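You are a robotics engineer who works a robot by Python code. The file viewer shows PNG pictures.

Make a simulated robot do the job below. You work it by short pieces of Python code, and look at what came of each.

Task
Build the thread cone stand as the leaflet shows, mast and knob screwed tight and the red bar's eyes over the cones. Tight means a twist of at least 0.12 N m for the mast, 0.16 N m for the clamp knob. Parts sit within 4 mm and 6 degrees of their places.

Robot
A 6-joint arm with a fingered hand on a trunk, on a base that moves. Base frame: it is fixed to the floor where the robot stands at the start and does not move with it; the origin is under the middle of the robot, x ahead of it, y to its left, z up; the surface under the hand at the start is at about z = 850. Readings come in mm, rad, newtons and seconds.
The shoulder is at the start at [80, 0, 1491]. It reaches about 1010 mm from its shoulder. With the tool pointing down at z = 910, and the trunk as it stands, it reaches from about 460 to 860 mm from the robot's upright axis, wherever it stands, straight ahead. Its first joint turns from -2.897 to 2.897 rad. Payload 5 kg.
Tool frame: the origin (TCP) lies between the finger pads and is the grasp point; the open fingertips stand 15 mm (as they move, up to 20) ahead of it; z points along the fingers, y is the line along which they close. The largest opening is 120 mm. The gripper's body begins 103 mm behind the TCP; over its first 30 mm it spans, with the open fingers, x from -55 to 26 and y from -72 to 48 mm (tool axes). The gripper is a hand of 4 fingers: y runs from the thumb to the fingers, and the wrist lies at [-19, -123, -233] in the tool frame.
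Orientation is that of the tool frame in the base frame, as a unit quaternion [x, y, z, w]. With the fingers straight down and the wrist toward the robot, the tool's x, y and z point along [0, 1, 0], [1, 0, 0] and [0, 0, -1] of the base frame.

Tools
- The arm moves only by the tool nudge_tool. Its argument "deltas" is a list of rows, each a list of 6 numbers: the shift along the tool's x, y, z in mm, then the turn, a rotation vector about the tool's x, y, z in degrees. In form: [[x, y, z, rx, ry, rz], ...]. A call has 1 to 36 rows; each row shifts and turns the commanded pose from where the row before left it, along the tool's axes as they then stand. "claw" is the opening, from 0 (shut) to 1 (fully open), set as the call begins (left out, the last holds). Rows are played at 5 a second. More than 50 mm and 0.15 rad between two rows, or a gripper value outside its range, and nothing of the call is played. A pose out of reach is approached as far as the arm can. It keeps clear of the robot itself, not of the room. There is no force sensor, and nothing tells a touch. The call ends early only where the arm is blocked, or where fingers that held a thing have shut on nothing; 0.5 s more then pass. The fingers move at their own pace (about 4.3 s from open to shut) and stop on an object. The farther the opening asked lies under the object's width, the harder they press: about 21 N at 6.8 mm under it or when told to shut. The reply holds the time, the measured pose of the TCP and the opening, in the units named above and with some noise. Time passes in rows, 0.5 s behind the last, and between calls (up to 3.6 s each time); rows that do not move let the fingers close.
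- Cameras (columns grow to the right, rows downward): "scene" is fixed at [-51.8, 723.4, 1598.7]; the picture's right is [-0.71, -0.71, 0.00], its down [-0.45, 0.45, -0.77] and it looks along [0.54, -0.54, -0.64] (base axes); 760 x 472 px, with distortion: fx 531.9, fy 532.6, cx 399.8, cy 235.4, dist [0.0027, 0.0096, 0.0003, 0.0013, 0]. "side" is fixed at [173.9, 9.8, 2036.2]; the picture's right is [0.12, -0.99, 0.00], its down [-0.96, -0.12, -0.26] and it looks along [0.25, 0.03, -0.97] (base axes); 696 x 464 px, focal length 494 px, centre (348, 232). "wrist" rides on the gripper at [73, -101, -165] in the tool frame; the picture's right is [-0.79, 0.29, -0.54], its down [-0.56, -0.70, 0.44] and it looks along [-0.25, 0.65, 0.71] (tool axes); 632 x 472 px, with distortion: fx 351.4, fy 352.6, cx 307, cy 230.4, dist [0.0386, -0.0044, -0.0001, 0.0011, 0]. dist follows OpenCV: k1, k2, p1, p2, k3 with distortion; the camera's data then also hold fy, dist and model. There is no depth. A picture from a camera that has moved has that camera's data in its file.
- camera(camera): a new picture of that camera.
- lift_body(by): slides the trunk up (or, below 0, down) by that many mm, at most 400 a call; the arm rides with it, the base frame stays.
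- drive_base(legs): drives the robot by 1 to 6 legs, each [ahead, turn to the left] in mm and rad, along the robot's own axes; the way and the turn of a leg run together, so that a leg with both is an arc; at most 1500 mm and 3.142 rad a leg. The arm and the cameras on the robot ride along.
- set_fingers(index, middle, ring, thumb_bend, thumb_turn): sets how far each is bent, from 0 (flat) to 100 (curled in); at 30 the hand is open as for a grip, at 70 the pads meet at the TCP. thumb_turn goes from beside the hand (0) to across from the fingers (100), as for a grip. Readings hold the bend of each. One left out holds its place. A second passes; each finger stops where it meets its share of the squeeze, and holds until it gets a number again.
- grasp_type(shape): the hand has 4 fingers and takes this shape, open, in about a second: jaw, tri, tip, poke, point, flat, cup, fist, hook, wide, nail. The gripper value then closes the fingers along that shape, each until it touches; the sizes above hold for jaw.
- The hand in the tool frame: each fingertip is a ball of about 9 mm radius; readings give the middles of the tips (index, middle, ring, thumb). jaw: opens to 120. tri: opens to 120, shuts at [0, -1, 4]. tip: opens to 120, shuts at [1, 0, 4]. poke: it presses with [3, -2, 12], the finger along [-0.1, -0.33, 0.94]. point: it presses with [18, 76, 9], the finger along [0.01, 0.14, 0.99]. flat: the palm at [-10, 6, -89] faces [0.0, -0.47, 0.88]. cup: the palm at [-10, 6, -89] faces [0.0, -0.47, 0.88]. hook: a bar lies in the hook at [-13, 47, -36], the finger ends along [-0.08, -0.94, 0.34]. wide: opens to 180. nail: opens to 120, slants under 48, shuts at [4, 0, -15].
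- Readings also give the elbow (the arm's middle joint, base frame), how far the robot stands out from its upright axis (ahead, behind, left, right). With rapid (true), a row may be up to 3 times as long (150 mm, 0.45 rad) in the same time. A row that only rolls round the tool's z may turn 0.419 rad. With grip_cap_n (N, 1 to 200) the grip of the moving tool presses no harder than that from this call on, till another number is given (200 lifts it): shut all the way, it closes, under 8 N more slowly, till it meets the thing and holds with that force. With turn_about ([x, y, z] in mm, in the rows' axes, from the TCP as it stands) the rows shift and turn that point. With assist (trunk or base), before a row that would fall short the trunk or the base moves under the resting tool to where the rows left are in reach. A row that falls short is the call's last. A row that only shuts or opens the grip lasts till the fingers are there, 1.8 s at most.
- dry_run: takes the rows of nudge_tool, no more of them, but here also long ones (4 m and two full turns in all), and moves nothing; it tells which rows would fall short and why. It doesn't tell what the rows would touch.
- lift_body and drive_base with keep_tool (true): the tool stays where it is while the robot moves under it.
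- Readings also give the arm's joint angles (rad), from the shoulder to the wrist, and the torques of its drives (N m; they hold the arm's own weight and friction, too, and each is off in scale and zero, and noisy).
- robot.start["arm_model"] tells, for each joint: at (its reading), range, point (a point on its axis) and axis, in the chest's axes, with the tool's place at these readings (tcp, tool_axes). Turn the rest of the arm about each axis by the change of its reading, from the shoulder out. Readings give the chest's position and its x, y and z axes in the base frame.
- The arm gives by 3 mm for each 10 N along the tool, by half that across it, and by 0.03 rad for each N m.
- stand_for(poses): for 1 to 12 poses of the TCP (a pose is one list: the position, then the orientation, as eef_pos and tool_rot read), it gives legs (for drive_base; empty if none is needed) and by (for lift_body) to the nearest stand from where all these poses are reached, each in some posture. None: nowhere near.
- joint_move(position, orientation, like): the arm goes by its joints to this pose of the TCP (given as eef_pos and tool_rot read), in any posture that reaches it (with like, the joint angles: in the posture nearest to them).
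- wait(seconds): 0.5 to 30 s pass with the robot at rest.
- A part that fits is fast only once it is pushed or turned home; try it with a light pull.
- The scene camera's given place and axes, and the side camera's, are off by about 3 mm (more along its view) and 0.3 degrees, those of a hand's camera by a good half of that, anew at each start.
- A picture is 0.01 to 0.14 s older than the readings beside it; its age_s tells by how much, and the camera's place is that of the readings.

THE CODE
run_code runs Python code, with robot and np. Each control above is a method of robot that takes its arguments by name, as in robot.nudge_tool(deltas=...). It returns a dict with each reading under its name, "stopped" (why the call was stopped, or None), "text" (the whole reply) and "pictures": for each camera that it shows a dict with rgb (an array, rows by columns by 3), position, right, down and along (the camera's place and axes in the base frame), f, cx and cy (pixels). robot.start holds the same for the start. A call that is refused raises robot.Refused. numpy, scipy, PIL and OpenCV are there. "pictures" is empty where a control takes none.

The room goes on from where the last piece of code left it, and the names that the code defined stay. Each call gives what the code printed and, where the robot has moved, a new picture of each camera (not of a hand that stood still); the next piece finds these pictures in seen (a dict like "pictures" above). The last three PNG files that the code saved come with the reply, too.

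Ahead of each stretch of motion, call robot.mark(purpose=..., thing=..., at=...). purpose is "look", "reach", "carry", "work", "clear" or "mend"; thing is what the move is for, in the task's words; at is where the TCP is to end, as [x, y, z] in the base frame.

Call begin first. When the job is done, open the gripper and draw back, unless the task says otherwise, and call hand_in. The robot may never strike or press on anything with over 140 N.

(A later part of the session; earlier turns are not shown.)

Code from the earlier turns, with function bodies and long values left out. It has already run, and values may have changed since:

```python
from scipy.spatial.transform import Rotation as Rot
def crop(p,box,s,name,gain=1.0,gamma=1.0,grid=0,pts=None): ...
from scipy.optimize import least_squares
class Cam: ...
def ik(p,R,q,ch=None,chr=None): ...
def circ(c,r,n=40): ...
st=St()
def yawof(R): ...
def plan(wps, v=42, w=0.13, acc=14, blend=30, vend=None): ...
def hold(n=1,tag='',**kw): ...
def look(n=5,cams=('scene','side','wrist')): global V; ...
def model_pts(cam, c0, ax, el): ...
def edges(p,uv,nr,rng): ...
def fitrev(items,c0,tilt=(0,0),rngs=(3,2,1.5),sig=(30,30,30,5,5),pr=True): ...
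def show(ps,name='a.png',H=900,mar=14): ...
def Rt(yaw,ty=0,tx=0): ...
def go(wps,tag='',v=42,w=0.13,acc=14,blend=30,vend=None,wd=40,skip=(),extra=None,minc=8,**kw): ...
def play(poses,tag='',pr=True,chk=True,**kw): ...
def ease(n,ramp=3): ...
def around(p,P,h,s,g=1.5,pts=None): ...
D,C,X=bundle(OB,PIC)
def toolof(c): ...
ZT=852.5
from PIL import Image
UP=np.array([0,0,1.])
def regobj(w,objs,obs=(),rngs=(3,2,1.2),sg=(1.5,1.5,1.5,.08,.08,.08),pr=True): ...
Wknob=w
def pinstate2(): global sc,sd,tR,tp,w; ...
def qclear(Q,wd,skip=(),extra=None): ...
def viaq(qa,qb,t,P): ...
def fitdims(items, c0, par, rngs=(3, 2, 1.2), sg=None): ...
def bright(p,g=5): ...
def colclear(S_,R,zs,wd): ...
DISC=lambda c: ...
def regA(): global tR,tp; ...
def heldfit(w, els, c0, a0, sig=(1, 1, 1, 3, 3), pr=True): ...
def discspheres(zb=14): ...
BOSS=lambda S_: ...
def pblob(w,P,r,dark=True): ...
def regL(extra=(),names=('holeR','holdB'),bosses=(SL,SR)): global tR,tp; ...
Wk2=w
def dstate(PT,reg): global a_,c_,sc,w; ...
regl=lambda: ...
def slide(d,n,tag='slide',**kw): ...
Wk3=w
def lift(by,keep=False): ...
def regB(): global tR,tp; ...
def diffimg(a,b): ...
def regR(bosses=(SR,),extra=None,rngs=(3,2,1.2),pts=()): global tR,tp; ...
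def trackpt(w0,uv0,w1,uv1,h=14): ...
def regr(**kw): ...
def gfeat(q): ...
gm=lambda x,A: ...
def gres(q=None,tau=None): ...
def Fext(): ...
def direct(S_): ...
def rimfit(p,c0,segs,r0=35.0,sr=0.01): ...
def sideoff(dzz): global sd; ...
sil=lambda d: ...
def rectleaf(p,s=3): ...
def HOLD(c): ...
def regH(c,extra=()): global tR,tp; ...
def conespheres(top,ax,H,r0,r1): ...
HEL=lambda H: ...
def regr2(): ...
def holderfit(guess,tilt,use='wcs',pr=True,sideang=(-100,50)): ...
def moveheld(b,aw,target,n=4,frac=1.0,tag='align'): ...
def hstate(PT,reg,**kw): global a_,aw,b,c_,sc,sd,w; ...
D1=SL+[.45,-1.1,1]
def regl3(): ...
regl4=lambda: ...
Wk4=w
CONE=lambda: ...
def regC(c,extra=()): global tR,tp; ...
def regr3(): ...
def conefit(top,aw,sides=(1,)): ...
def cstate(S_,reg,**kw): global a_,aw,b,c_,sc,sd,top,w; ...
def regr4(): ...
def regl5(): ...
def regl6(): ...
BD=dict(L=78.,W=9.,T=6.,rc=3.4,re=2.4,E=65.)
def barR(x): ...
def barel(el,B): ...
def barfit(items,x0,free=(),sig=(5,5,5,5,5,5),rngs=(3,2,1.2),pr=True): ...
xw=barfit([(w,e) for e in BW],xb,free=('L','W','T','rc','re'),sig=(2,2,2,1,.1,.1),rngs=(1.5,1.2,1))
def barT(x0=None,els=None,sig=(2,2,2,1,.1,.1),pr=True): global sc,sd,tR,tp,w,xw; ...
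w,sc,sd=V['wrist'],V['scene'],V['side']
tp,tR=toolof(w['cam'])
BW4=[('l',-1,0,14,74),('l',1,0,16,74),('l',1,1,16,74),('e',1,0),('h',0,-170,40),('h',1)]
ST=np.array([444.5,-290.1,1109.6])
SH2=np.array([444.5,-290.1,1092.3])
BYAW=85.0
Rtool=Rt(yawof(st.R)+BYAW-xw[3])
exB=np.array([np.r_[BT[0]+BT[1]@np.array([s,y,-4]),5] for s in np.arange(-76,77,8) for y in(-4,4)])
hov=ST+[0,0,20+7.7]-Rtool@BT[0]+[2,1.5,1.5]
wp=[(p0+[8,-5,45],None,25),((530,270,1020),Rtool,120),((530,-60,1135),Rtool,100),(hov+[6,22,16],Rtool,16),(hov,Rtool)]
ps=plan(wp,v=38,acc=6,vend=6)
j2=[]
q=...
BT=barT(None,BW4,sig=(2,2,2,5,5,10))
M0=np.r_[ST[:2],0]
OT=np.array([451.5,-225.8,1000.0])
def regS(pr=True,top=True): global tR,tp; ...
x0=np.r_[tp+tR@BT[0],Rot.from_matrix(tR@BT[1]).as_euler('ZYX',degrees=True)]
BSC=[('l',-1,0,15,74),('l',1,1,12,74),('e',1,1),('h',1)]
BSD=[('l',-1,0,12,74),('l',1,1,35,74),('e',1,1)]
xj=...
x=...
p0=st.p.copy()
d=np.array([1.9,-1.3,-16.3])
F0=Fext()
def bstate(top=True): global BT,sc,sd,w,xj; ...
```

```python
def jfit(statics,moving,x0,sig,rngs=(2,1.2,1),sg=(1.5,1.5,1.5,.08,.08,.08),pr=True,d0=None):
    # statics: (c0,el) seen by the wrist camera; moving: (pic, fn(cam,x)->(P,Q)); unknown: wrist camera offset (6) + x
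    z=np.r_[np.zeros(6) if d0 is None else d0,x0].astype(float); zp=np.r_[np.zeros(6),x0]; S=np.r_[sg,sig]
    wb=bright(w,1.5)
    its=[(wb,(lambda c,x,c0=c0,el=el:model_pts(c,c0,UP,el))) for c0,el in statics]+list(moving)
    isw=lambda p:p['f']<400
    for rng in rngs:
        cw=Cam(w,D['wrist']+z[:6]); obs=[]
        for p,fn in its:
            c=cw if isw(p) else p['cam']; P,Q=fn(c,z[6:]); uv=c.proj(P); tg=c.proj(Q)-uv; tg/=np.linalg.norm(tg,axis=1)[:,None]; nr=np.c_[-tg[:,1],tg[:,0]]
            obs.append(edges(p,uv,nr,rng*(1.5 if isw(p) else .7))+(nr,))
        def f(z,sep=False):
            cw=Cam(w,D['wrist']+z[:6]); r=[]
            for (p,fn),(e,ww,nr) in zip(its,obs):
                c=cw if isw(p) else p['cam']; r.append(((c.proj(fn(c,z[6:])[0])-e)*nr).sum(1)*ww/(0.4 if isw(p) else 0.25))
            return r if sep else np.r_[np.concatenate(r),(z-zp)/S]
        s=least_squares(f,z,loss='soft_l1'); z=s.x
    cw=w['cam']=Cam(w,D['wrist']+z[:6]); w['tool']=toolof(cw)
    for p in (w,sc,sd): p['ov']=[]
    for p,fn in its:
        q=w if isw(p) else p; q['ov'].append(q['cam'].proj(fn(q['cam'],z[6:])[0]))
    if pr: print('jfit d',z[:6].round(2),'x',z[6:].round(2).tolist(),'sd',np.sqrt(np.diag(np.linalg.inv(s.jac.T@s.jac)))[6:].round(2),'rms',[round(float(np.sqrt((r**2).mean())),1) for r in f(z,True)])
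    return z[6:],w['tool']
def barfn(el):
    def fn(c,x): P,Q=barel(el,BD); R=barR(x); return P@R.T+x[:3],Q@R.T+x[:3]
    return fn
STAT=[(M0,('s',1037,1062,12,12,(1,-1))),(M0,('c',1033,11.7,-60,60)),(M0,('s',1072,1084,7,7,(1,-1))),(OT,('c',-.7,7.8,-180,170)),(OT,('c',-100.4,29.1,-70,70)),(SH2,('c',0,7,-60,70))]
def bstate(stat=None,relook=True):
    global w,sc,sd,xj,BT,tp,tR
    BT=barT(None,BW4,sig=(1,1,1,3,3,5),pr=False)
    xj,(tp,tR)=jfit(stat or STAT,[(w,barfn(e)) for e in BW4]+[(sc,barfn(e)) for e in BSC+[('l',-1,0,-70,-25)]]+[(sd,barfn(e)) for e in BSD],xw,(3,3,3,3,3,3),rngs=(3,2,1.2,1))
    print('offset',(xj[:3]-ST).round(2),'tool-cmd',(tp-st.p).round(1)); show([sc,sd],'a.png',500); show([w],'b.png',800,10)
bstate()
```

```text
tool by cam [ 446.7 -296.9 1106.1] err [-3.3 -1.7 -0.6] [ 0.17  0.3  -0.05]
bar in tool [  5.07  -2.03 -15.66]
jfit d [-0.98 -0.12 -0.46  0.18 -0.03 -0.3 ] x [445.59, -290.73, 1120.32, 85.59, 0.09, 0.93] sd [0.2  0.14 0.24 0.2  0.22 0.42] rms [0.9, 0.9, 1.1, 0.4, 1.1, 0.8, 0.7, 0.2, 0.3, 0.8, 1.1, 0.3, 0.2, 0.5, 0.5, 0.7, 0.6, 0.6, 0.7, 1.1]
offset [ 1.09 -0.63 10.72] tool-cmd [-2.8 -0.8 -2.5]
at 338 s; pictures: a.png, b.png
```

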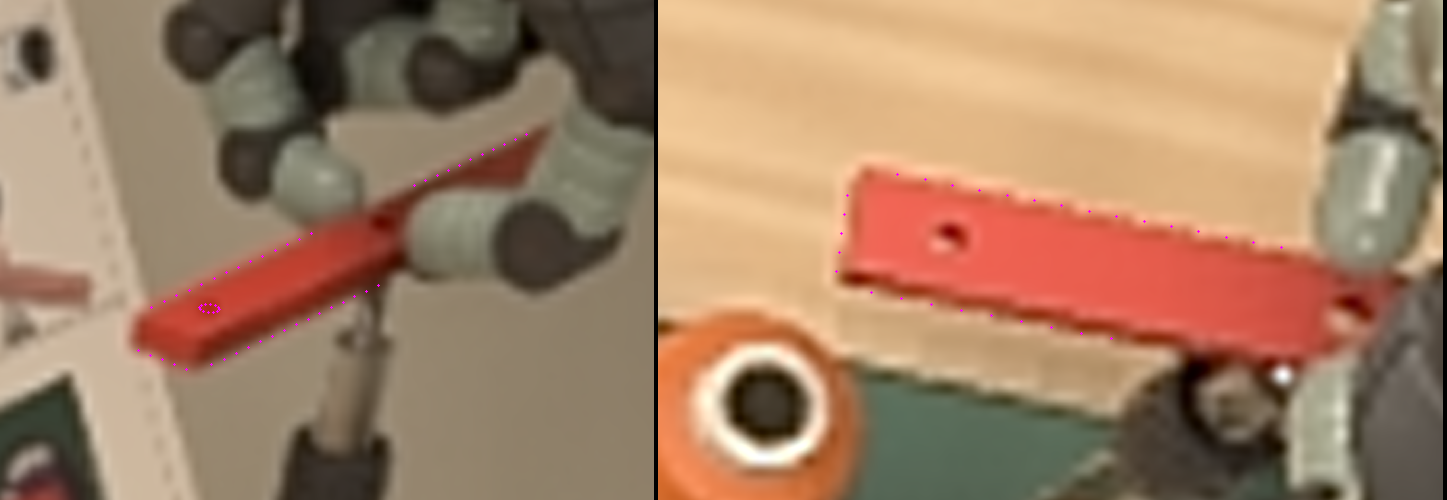

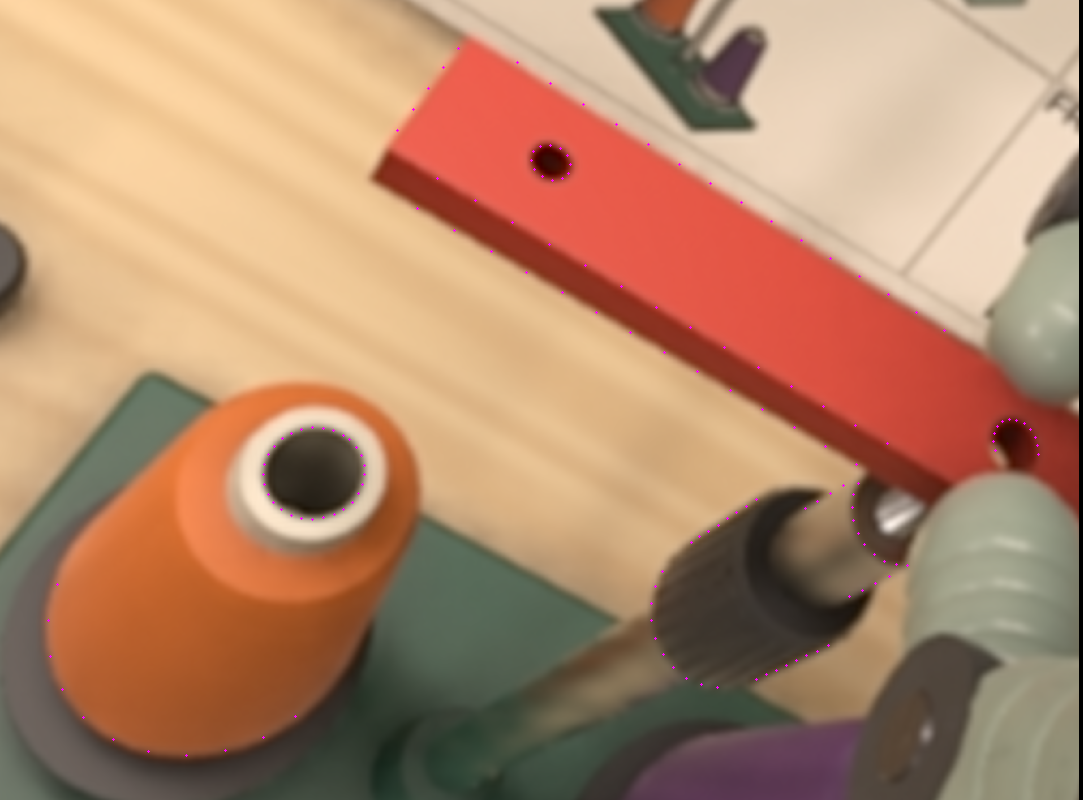

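```python
p0=st.p.copy()
play([(p0+[-0.8,0.45,-0.8],st.R),(p0+[-0.8,0.45,-2.3],st.R)],'centre',pr=False); print(Fext())
bstate()
```

```text
[ 0.1 -0.1  0.3]
tool by cam [ 446.  -295.7 1105.3] err [-3.2 -1.   0.9] [ 0.07  0.11 -0.17]
bar in tool [  5.05  -2.07 -15.87]
jfit d [-0.65  0.53  1.62  0.1  -0.17 -0.35] x [445.32, -290.48, 1117.81, 85.53, 0.02, -0.58] sd [0.21 0.18 0.25 0.21 0.23 0.48] rms [0.9, 0.8, 0.8, 0.4, 1.0, 1.2, 1.9, 0.2, 0.5, 1.1, 1.2, 0.5, 0.5, 0.8, 0.6, 0.7, 0.4, 0.5, 0.7, 0.9]
offset [ 0.82 -0.38  8.21] tool-cmd [-2.2 -1.1 -2.8]
at 339 s; pictures: scene, wrist, side, a.png, b.png
```

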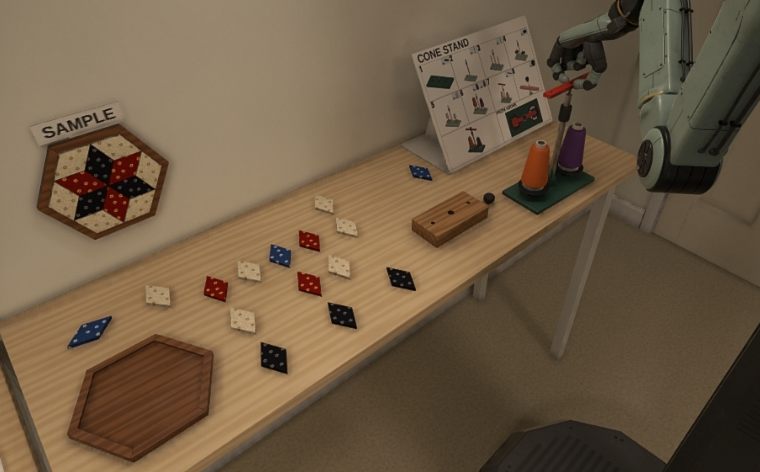

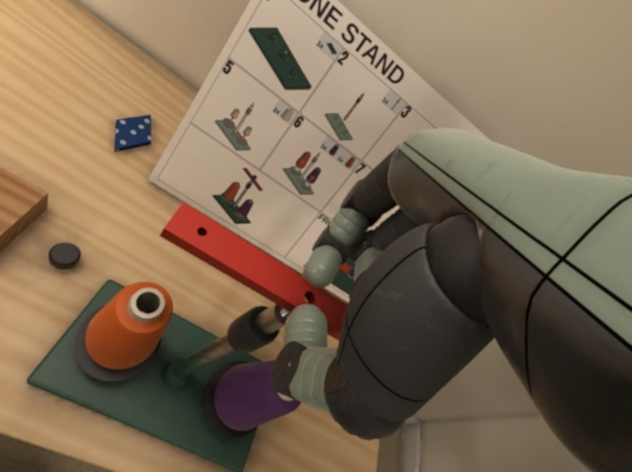

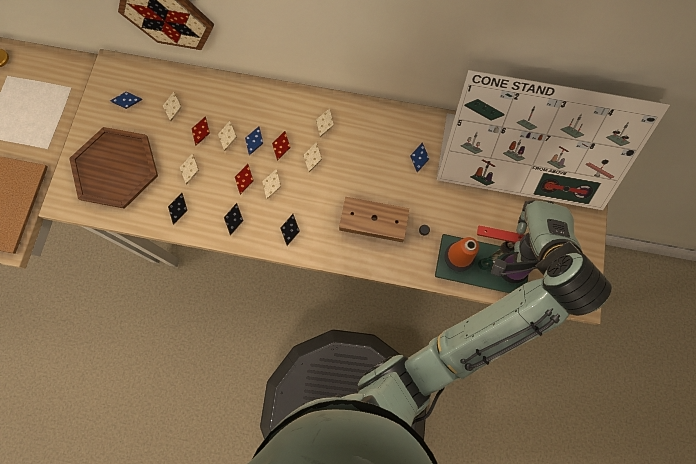

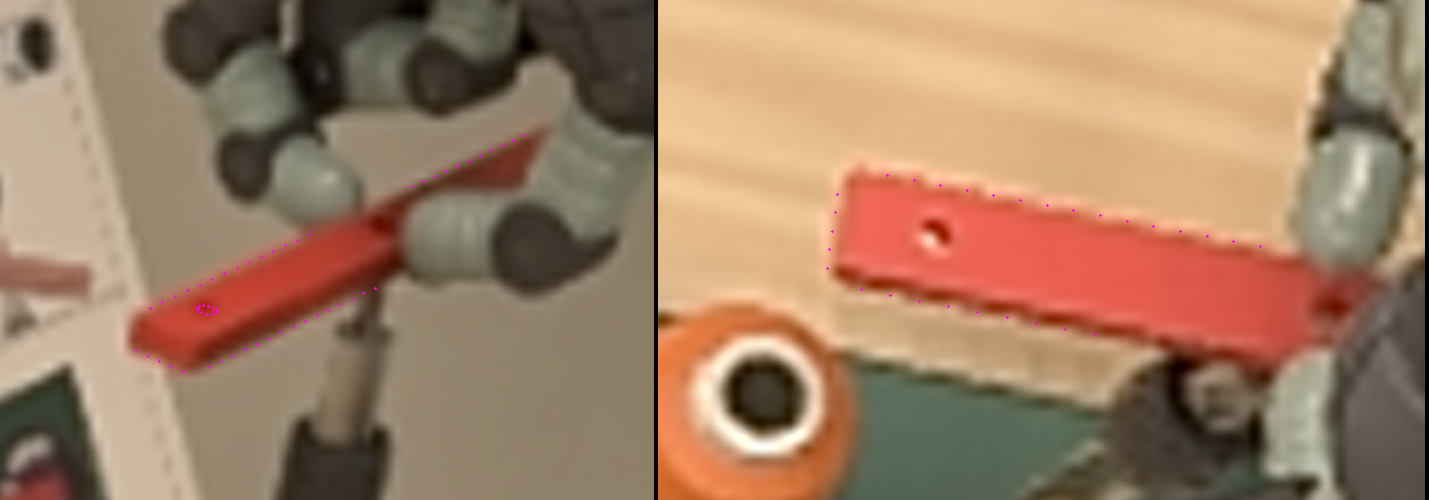

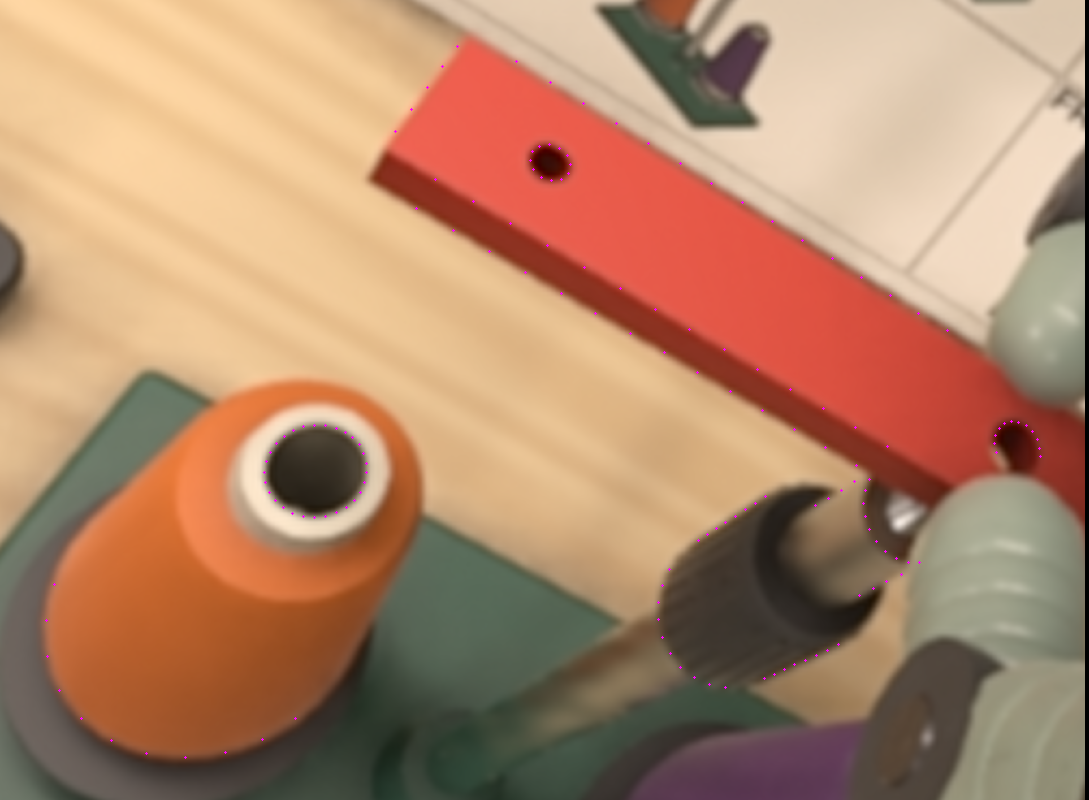

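```python
p0=st.p.copy()
play([(p0+[-0.85,0.3,-0.3],st.R),(p0+[-0.85,0.3,-1.4],st.R),(p0+[-0.85,0.3,-2.6],st.R)],'on',pr=False); print(Fext())
STAT2=STAT[:2]+[(M0,('s',1072,1080,7,7,(1,-1)))]+STAT[3:5]
bstate(STAT2)
```

```text
[-0.6  0.2  1.4]
tool by cam [ 445.2 -295.1 1101.2] err [-3.1 -0.7 -0.6] [ 0.09  0.24 -0.03]
bar in tool [  5.39  -2.45 -16.27]
jfit d [-0.07 -0.09  0.55  0.15  0.02 -0.27] x [444.71, -290.13, 1115.21, 85.69, -0.27, 0.31] sd [0.2  0.14 0.25 0.22 0.25 0.53] rms [0.9, 0.5, 0.8, 0.5, 1.1, 1.5, 0.1, 0.1, 1.1, 0.8, 0.4, 0.3, 0.4, 0.7, 1.2, 0.6, 0.6, 0.7, 1.2]
offset [ 0.21 -0.03  5.61] tool-cmd [-2.  -1.  -2.7]
at 340 s; pictures: scene, wrist, side, a.png, b.png
```

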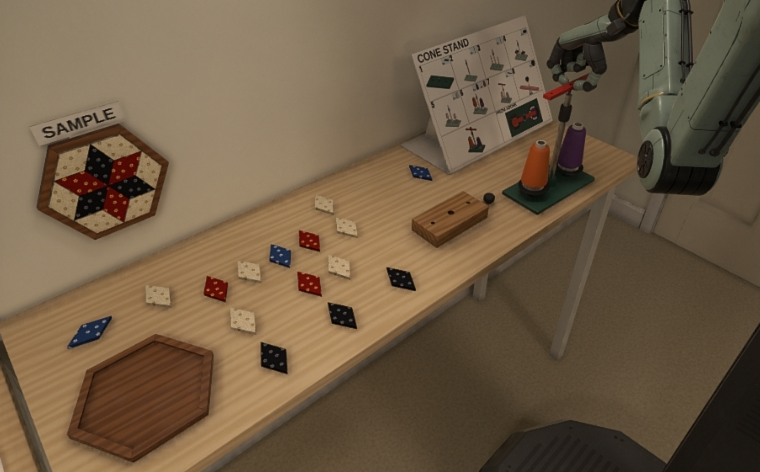

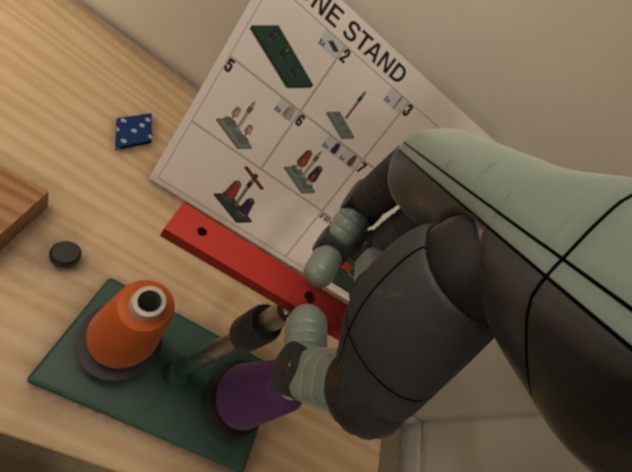

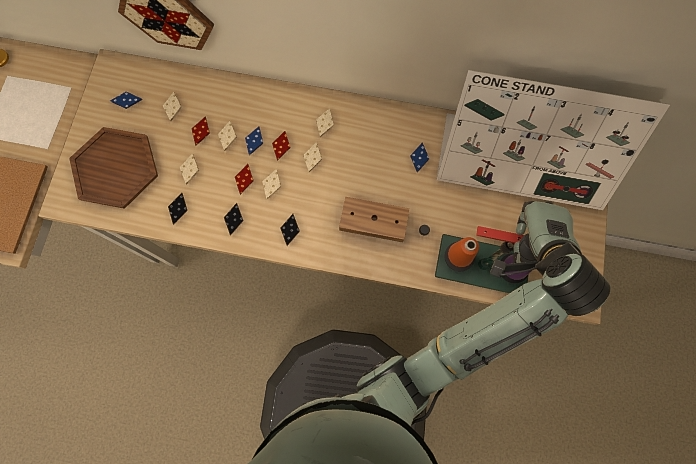

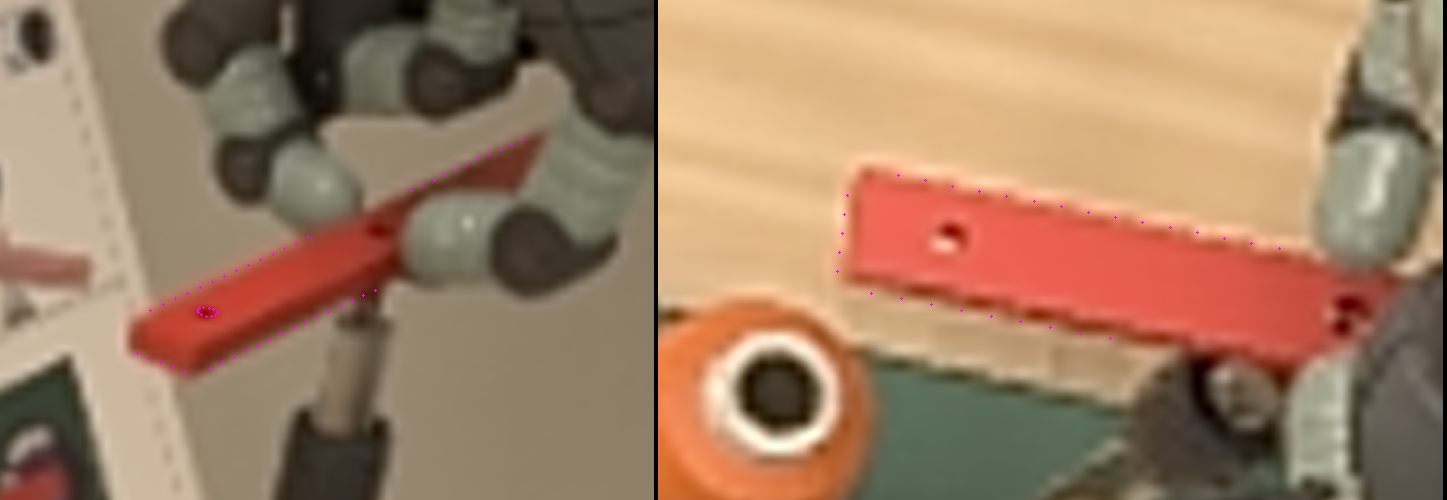

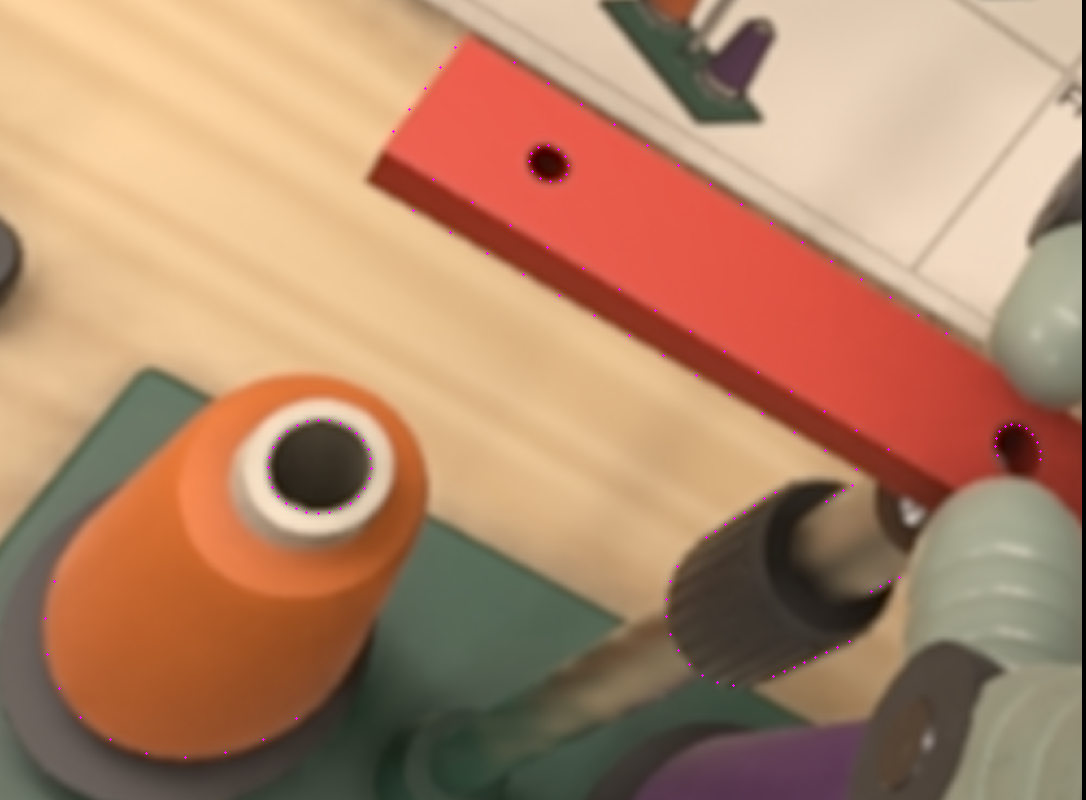

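```python
slide([-0.1,0,-3.5],2); F=Fext(); print(F)
BT=barT(None,[e for e in BW4 if e[:2]!=('h',0)],sig=(1,1,1,3,3,5),pr=False)
crop(w,(260,250,360,340),10,'c.png',1.5,.8,10)
if F[2]<2.6 and BT[0][2]>-17.2:
    slide([0,0,-10.5],3); print(Fext())
    BW4=[e for e in BW4 if e[:2]!=('h',0)]
    bstate([(M0,('s',1037,1055,12,12,(1,-1))),STAT[1]]+STAT[3:5])
```

```text
[-0.1  0.3  0.4]
tool by cam [ 444.5 -295.4 1097.4] err [-3.8 -1.  -0.9] [0.11 0.26 0.04]
bar in tool [  3.8  -11.35 -32.33]
at 341 s; pictures: scene, wrist, side, a.png, c.png
```

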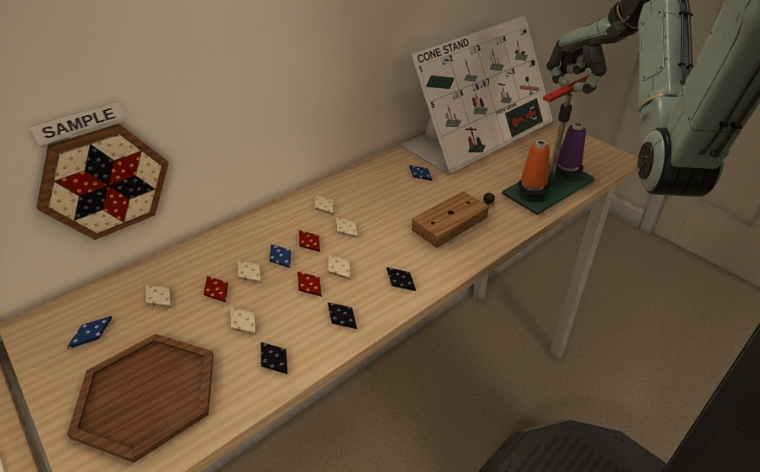

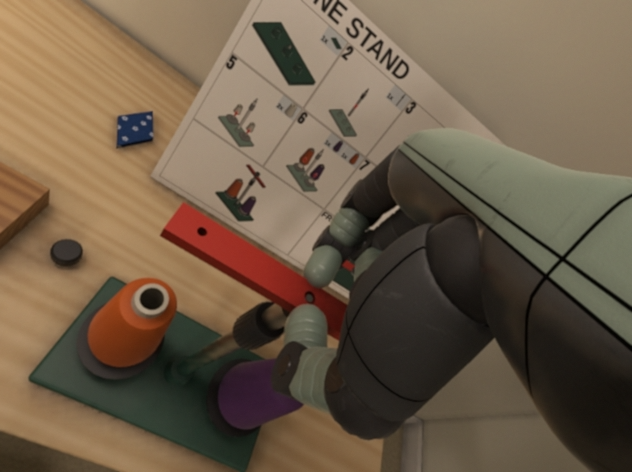

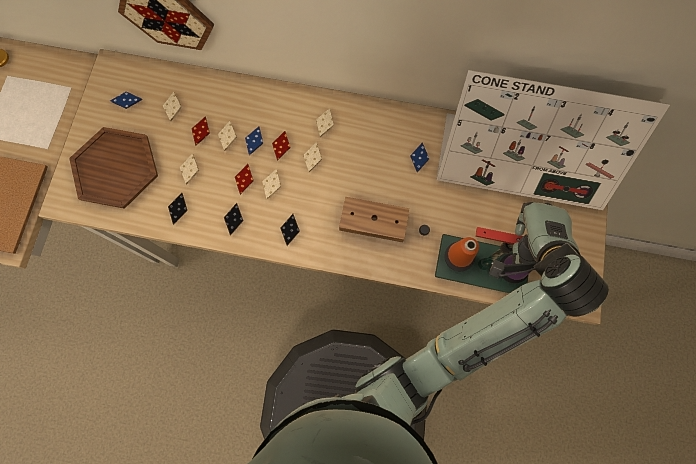

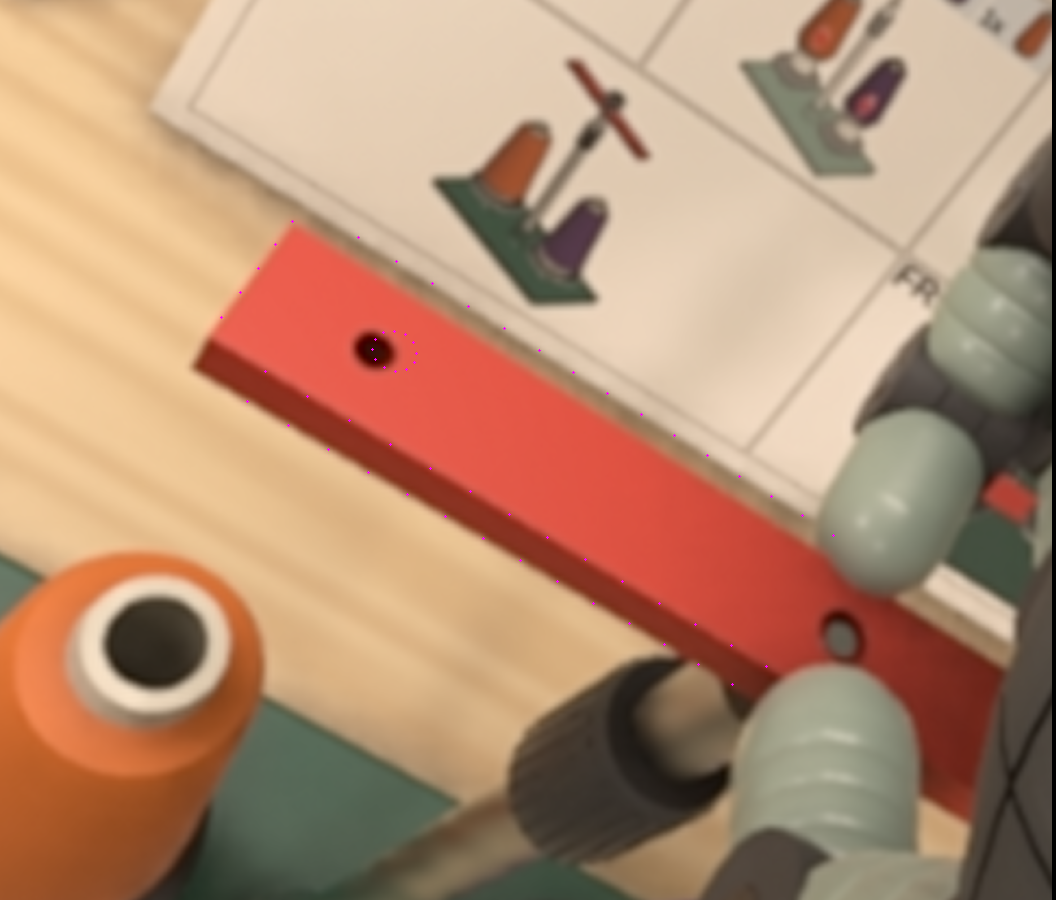

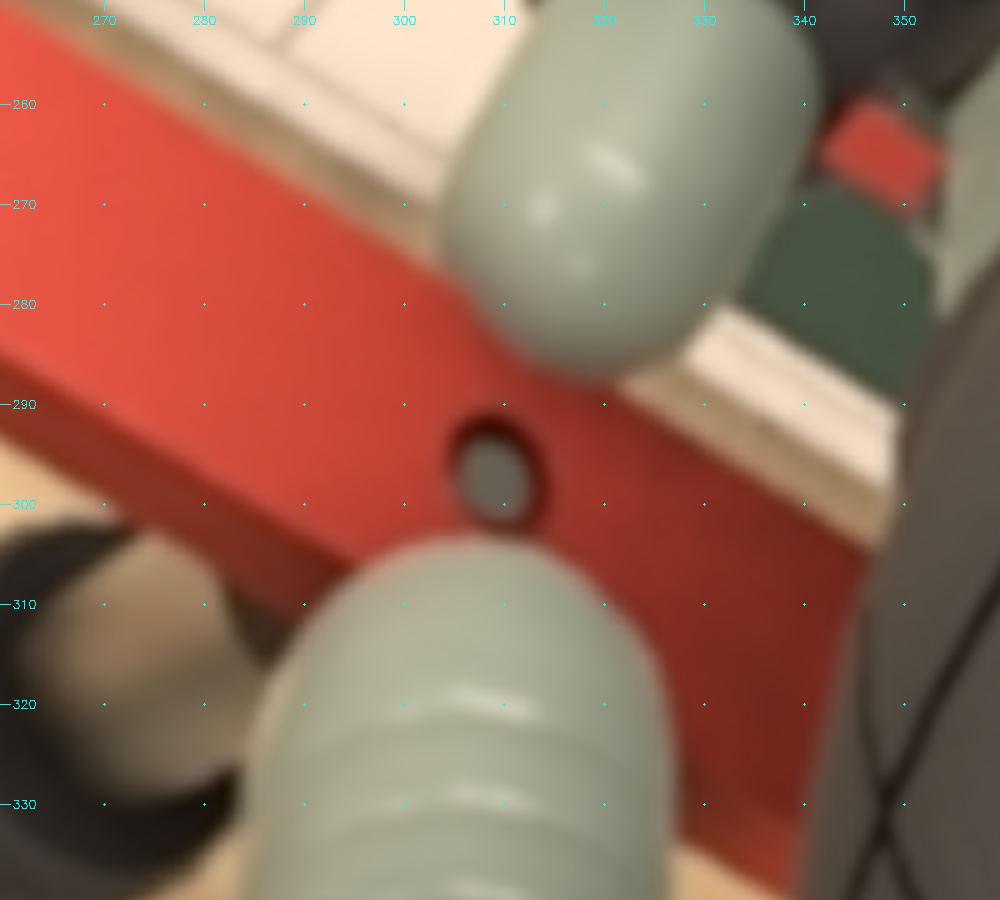

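```python
BT=(np.array([5.05,-2.05,-15.7]),tR.T@barR(np.r_[0,0,0,84.9,0.4,0.5]))
slide([0,0,-10.3],3); F=Fext(); print(F)
if F[2]<2.5:
    slide([0,0,-1.5],1); F=Fext(); print(F)
look(20); w,sc,sd=V['wrist'],V['scene'],V['side']; tp,tR=toolof(w['cam'])
BW5=[('l',-1,0,14,74),('l',1,0,16,74),('l',1,1,25,74),('e',1,0),('h',1)]
x0=np.r_[tp+tR@BT[0],Rot.from_matrix(tR@BT[1]).as_euler('ZYX',degrees=True)]
xj,(tp,tR)=jfit([(M0,('s',1037,1055,12,12,(1,-1))),STAT[1]]+STAT[3:5],[(w,barfn(e)) for e in BW5]+[(sc,barfn(e)) for e in BSC+[('l',-1,0,-70,-25)]]+[(sd,barfn(e)) for e in BSD],x0,(3,3,3,3,3,3),rngs=(1.5,1.2,1))
print(xj[:3]-SH2, tR.T@(xj[:3]-tp),tp-st.p); show([sc,sd],'a.png',500); show([w],'b.png',800,30)
```

```text
[-1.   0.3  1.8]
[-0.2  0.2  0.9]
tool by cam [ 444.7 -296.6 1087.8] err [-3.6 -2.2  1.3] [ 0.03  0.08 -0.17]
jfit d [-1.6   0.24  1.3  -0.   -0.22 -0.22] x [442.26, -290.26, 1101.73, 83.84, 1.32, 1.33] sd [0.29 0.18 0.33 0.29 0.31 0.46] rms [0.9, 0.6, 0.4, 1.0, 0.6, 0.3, 0.7, 0.4, 0.5, 0.5, 0.4, 0.4, 1.1, 0.6, 0.6, 0.7, 0.9]
[-2.23913056 -0.15628926  9.43202259] [  4.9566788   -3.56141835 -18.03709269] [-3.12769592 -1.14418316 -2.84013392]
at 342 s; pictures: scene, wrist, side, a.png, b.png
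```

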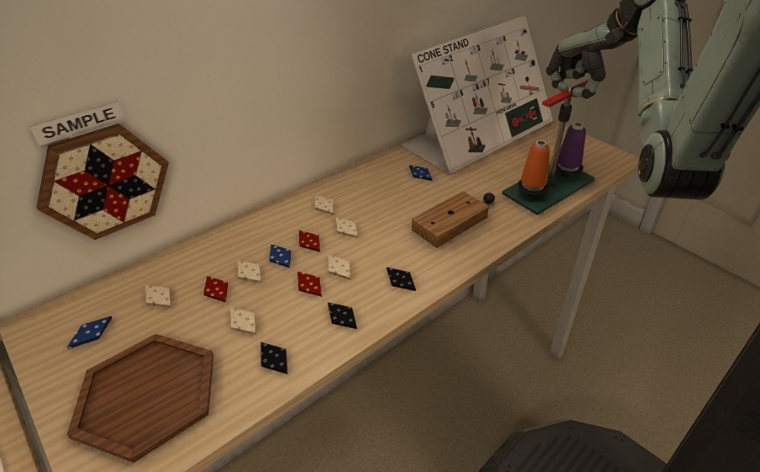

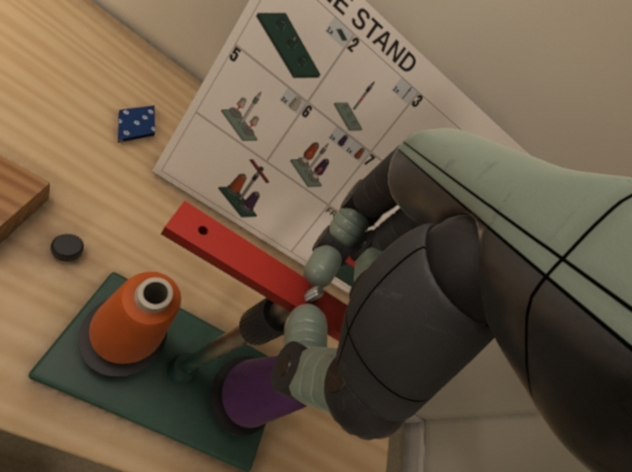

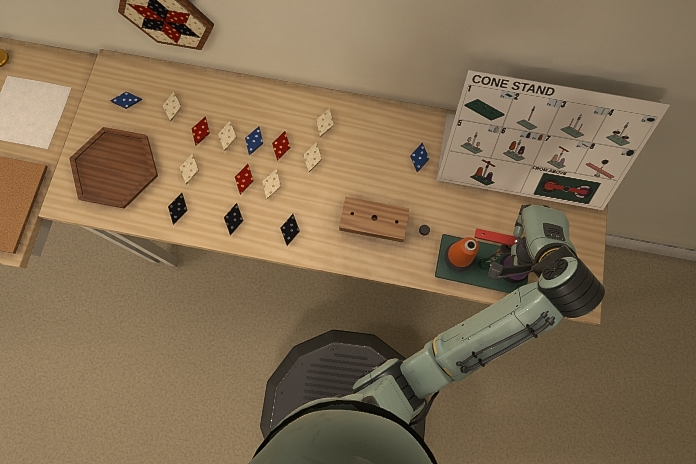

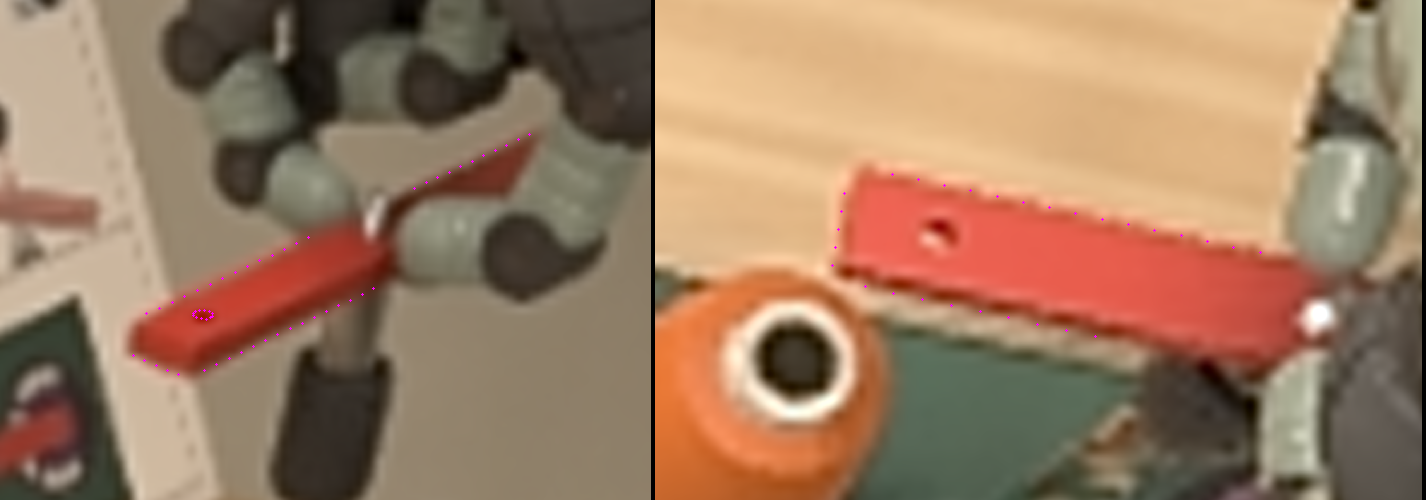

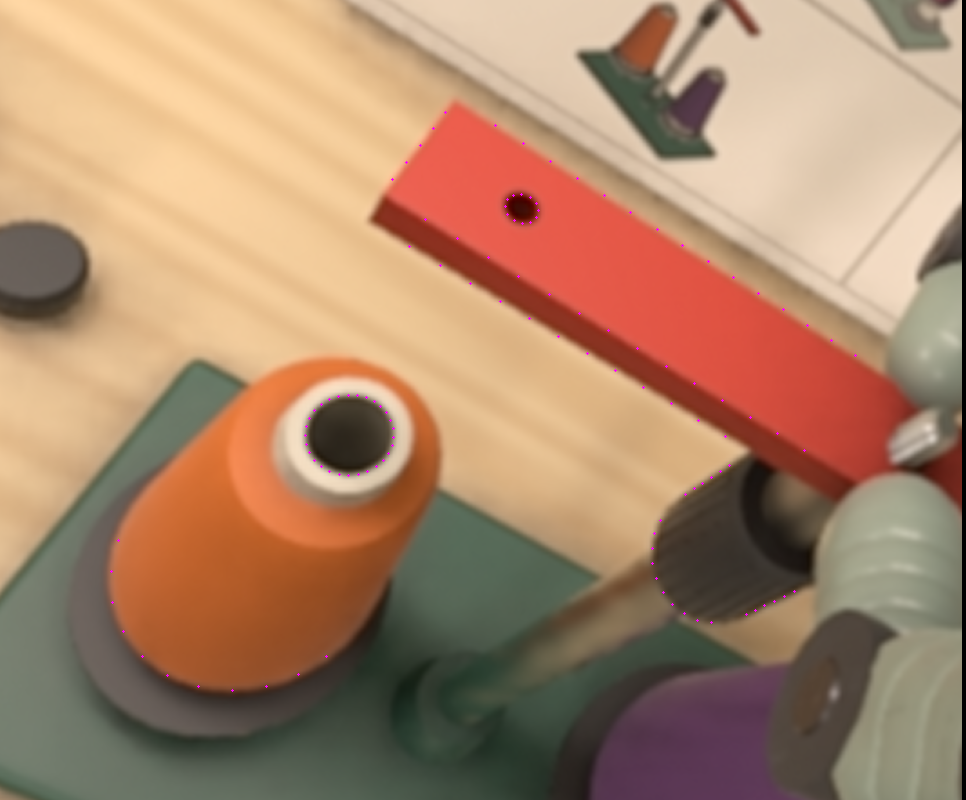

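```python
xj,(tp,tR)=jfit([(M0,('s',1037,1055,12,12,(1,-1))),STAT[1]]+STAT[3:5],[(w,barfn(e)) for e in BW5]+[(sc,barfn(e)) for e in BSC+[('l',-1,0,-70,-25)]]+[(sd,barfn(e)) for e in BSD],np.r_[ST[:2],1100.3,85,0,0],(.15,.15,3,3,3,3),rngs=(1.5,1.2,1))
print(xj[:3]-SH2, tR.T@(xj[:3]-tp),tp-st.p)
KB=np.array([511.7,-141.2,868.4])
ims=[around(p,KB-[0,0,8],h,300/h,1.8) for p,h in ((Wk4,30),(Wk2,30),(Wk3,30),(Wknob,30),(sc,12),(sd,12))]
Image.fromarray(np.vstack([np.hstack(ims[:3]),np.hstack(ims[3:])])).save('a.png')
for p in (Wk4,Wk2,Wk3,Wknob): d=KB-p['cam'].t; print(np.linalg.norm(d).round(),np.degrees(np.arctan2(np.hypot(*d[:2]),-d[2])).round())
```

```text
jfit d [-1.83  0.1   0.97  0.01 -0.17 -0.31] x [442.96, -290.15, 1100.98, 84.43, 0.71, 1.04] sd [0.29 0.12 0.32 0.28 0.31 0.45] rms [0.9, 0.7, 0.4, 1.1, 0.6, 0.4, 0.6, 0.3, 0.4, 0.5, 0.5, 0.4, 1.0, 0.6, 0.5, 0.6, 1.2]
[-1.54223974 -0.04996544  8.67737916] [  4.96792736  -2.79140798 -16.9757547 ] [-3.18496979 -0.98892999 -2.52042072]
261.0 33.0
319.0 27.0
246.0 36.0
308.0 65.0
at 342 s; pictures: a.png
```

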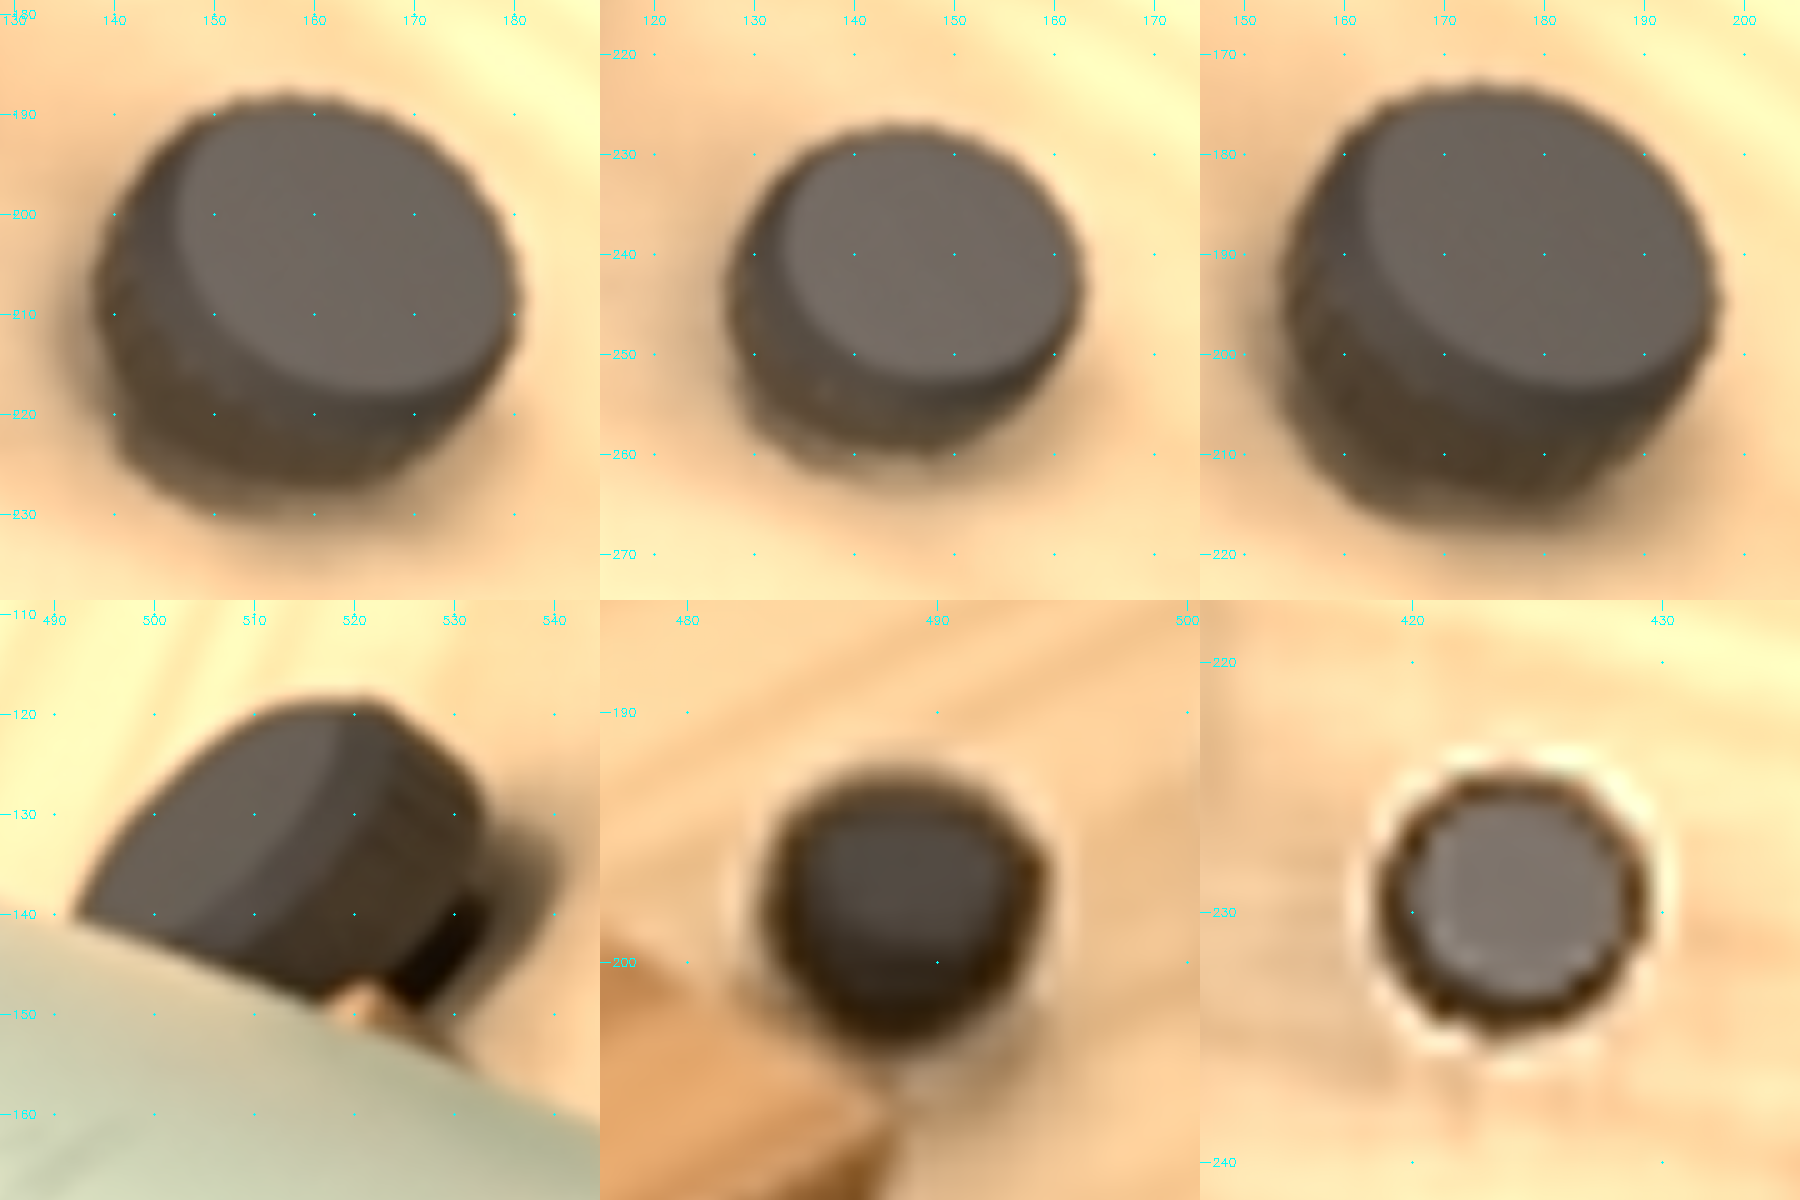

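```python
robot.mark(purpose='clear',thing='red bar',at=[float(st.p[0]),float(st.p[1]),1135.0])
hold(1,'open',claw=0.28); print(Fext())
look(20); w,sc,sd=V['wrist'],V['scene'],V['side']; tp,tR=toolof(w['cam'])
def barfn2(el):
    f=barfn(el); return lambda c,x:f(c,np.r_[ST[:2],x])
xk,(tp,tR)=jfit([(M0,('s',1037,1055,12,12,(1,-1))),STAT[1],(ST,('s',-7,-2,2.85,2.85,(1,-1)))]+STAT[3:5],[(w,barfn2(e)) for e in BW5+[('l',-1,0,-18,10)]]+[(sc,barfn2(e)) for e in BSC+[('l',-1,0,-70,-25)]]+[(sd,barfn2(e)) for e in BSD],[1100.3,84.8,0,0],(3,3,3,3),rngs=(2.5,1.5,1.2,1))
show([w],'b.png',800,30)
its=[]
for p in (Wk4,Wk2,Wk3):
    q=bright(p,2.2); its+=[(q,lambda k:('c',k['z0'],k['rt'],-100,100)),(p,lambda k:('c',k['z1'],k['r'],115,245)),(p,lambda k:('c',k['z2'],k['r'],-80,-45)),(p,lambda k:('c',k['z2'],k['r'],45,80))]
its+=[(sd,lambda k:('c',k['z1'],k['r'],100,260)),(sd,lambda k:('c',k['z2'],k['r'],-80,80)),(sc,lambda k:('c',k['z1'],k['r'],100,260))]
xy,dm=fitdims(its,KB,dict(z0=0,z1=-2,z2=-10,r=13,rt=11))
qk=bright(Wknob,2.2)
xy2,dm2=fitdims([(qk,lambda k:('c',0,k['rt'],-10,90)),(Wknob,lambda k:('c',0,k['rt'],130,200)),(qk,lambda k:('c',k['z1'],13,-10,70)),(qk,lambda k:('c',k['z2'],13,20,70)),(Wknob,lambda k:('s',-9,-3,13,13,(1,)))],np.r_[xy,KB[2]+dm['z0']],dict(z1=-2,z2=-10,rt=dm['rt']),sg=dict(rt=.1))
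Wknob['ov']+=qk['ov']+[Wknob['cam'].proj(circ(np.r_[xy2,ZT],8))]; its[0][0]['ov']+=Wk4['ov']
show([its[0][0],Wknob,sc],'a.png',600,6)
```

```text
open t 343.8 stop: None | cmd [ 448.3 -294.4 1086.5] yaw -6.6 err [-1.3 -1.5  0.3] rot [ 0.09  0.24 -0.03] w 33.2 ch 1556.6
    tips [[3.3, 26.7, -13.7], [-10.8, -4.7, -55.8], [-33.1, -8.0, -66.6], [2.4, -26.9, -16.5]] bend [70.0, 93.0, 95.0, 48.0, 100.0] tau [0.27, 11.15, -0.29, 9.49, 1.08, 0.74, 0.08]
[-0.5  0.3  1. ]
tool by cam [ 444.7 -296.7 1087.8] err [-3.5 -2.3  1.3] [ 0.02  0.08 -0.16]
jfit d [-1.92 -0.32  0.21  0.01 -0.11 -0.44] x [1099.13, 85.93, -1.43, 0.4] sd [0.15 0.13 0.17 0.45] rms [1.0, 1.3, 1.4, 0.4, 1.3, 0.4, 0.5, 0.5, 0.7, 0.5, 1.0, 0.4, 0.8, 0.4, 0.5, 0.6, 0.6, 1.0, 1.3]
[ 512.04 -140.78] {'z0': 2.62, 'z1': -1.83, 'z2': -11.52, 'r': 12.89, 'rt': 11.89} [0.65, 0.21, 0.18, 0.3, 0.71, 0.15, 0.32, 0.24, 0.59, 0.22, 0.37, 0.41, 0.18, 0.25, 0.25]
[ 511.31 -139.91] {'z1': 1.25, 'z2': -11.57, 'rt': 11.1} [0.2, 0.29, 0.41, 0.29, 0.25]
at 344 s; pictures: scene, wrist, side, b.png, a.png
```

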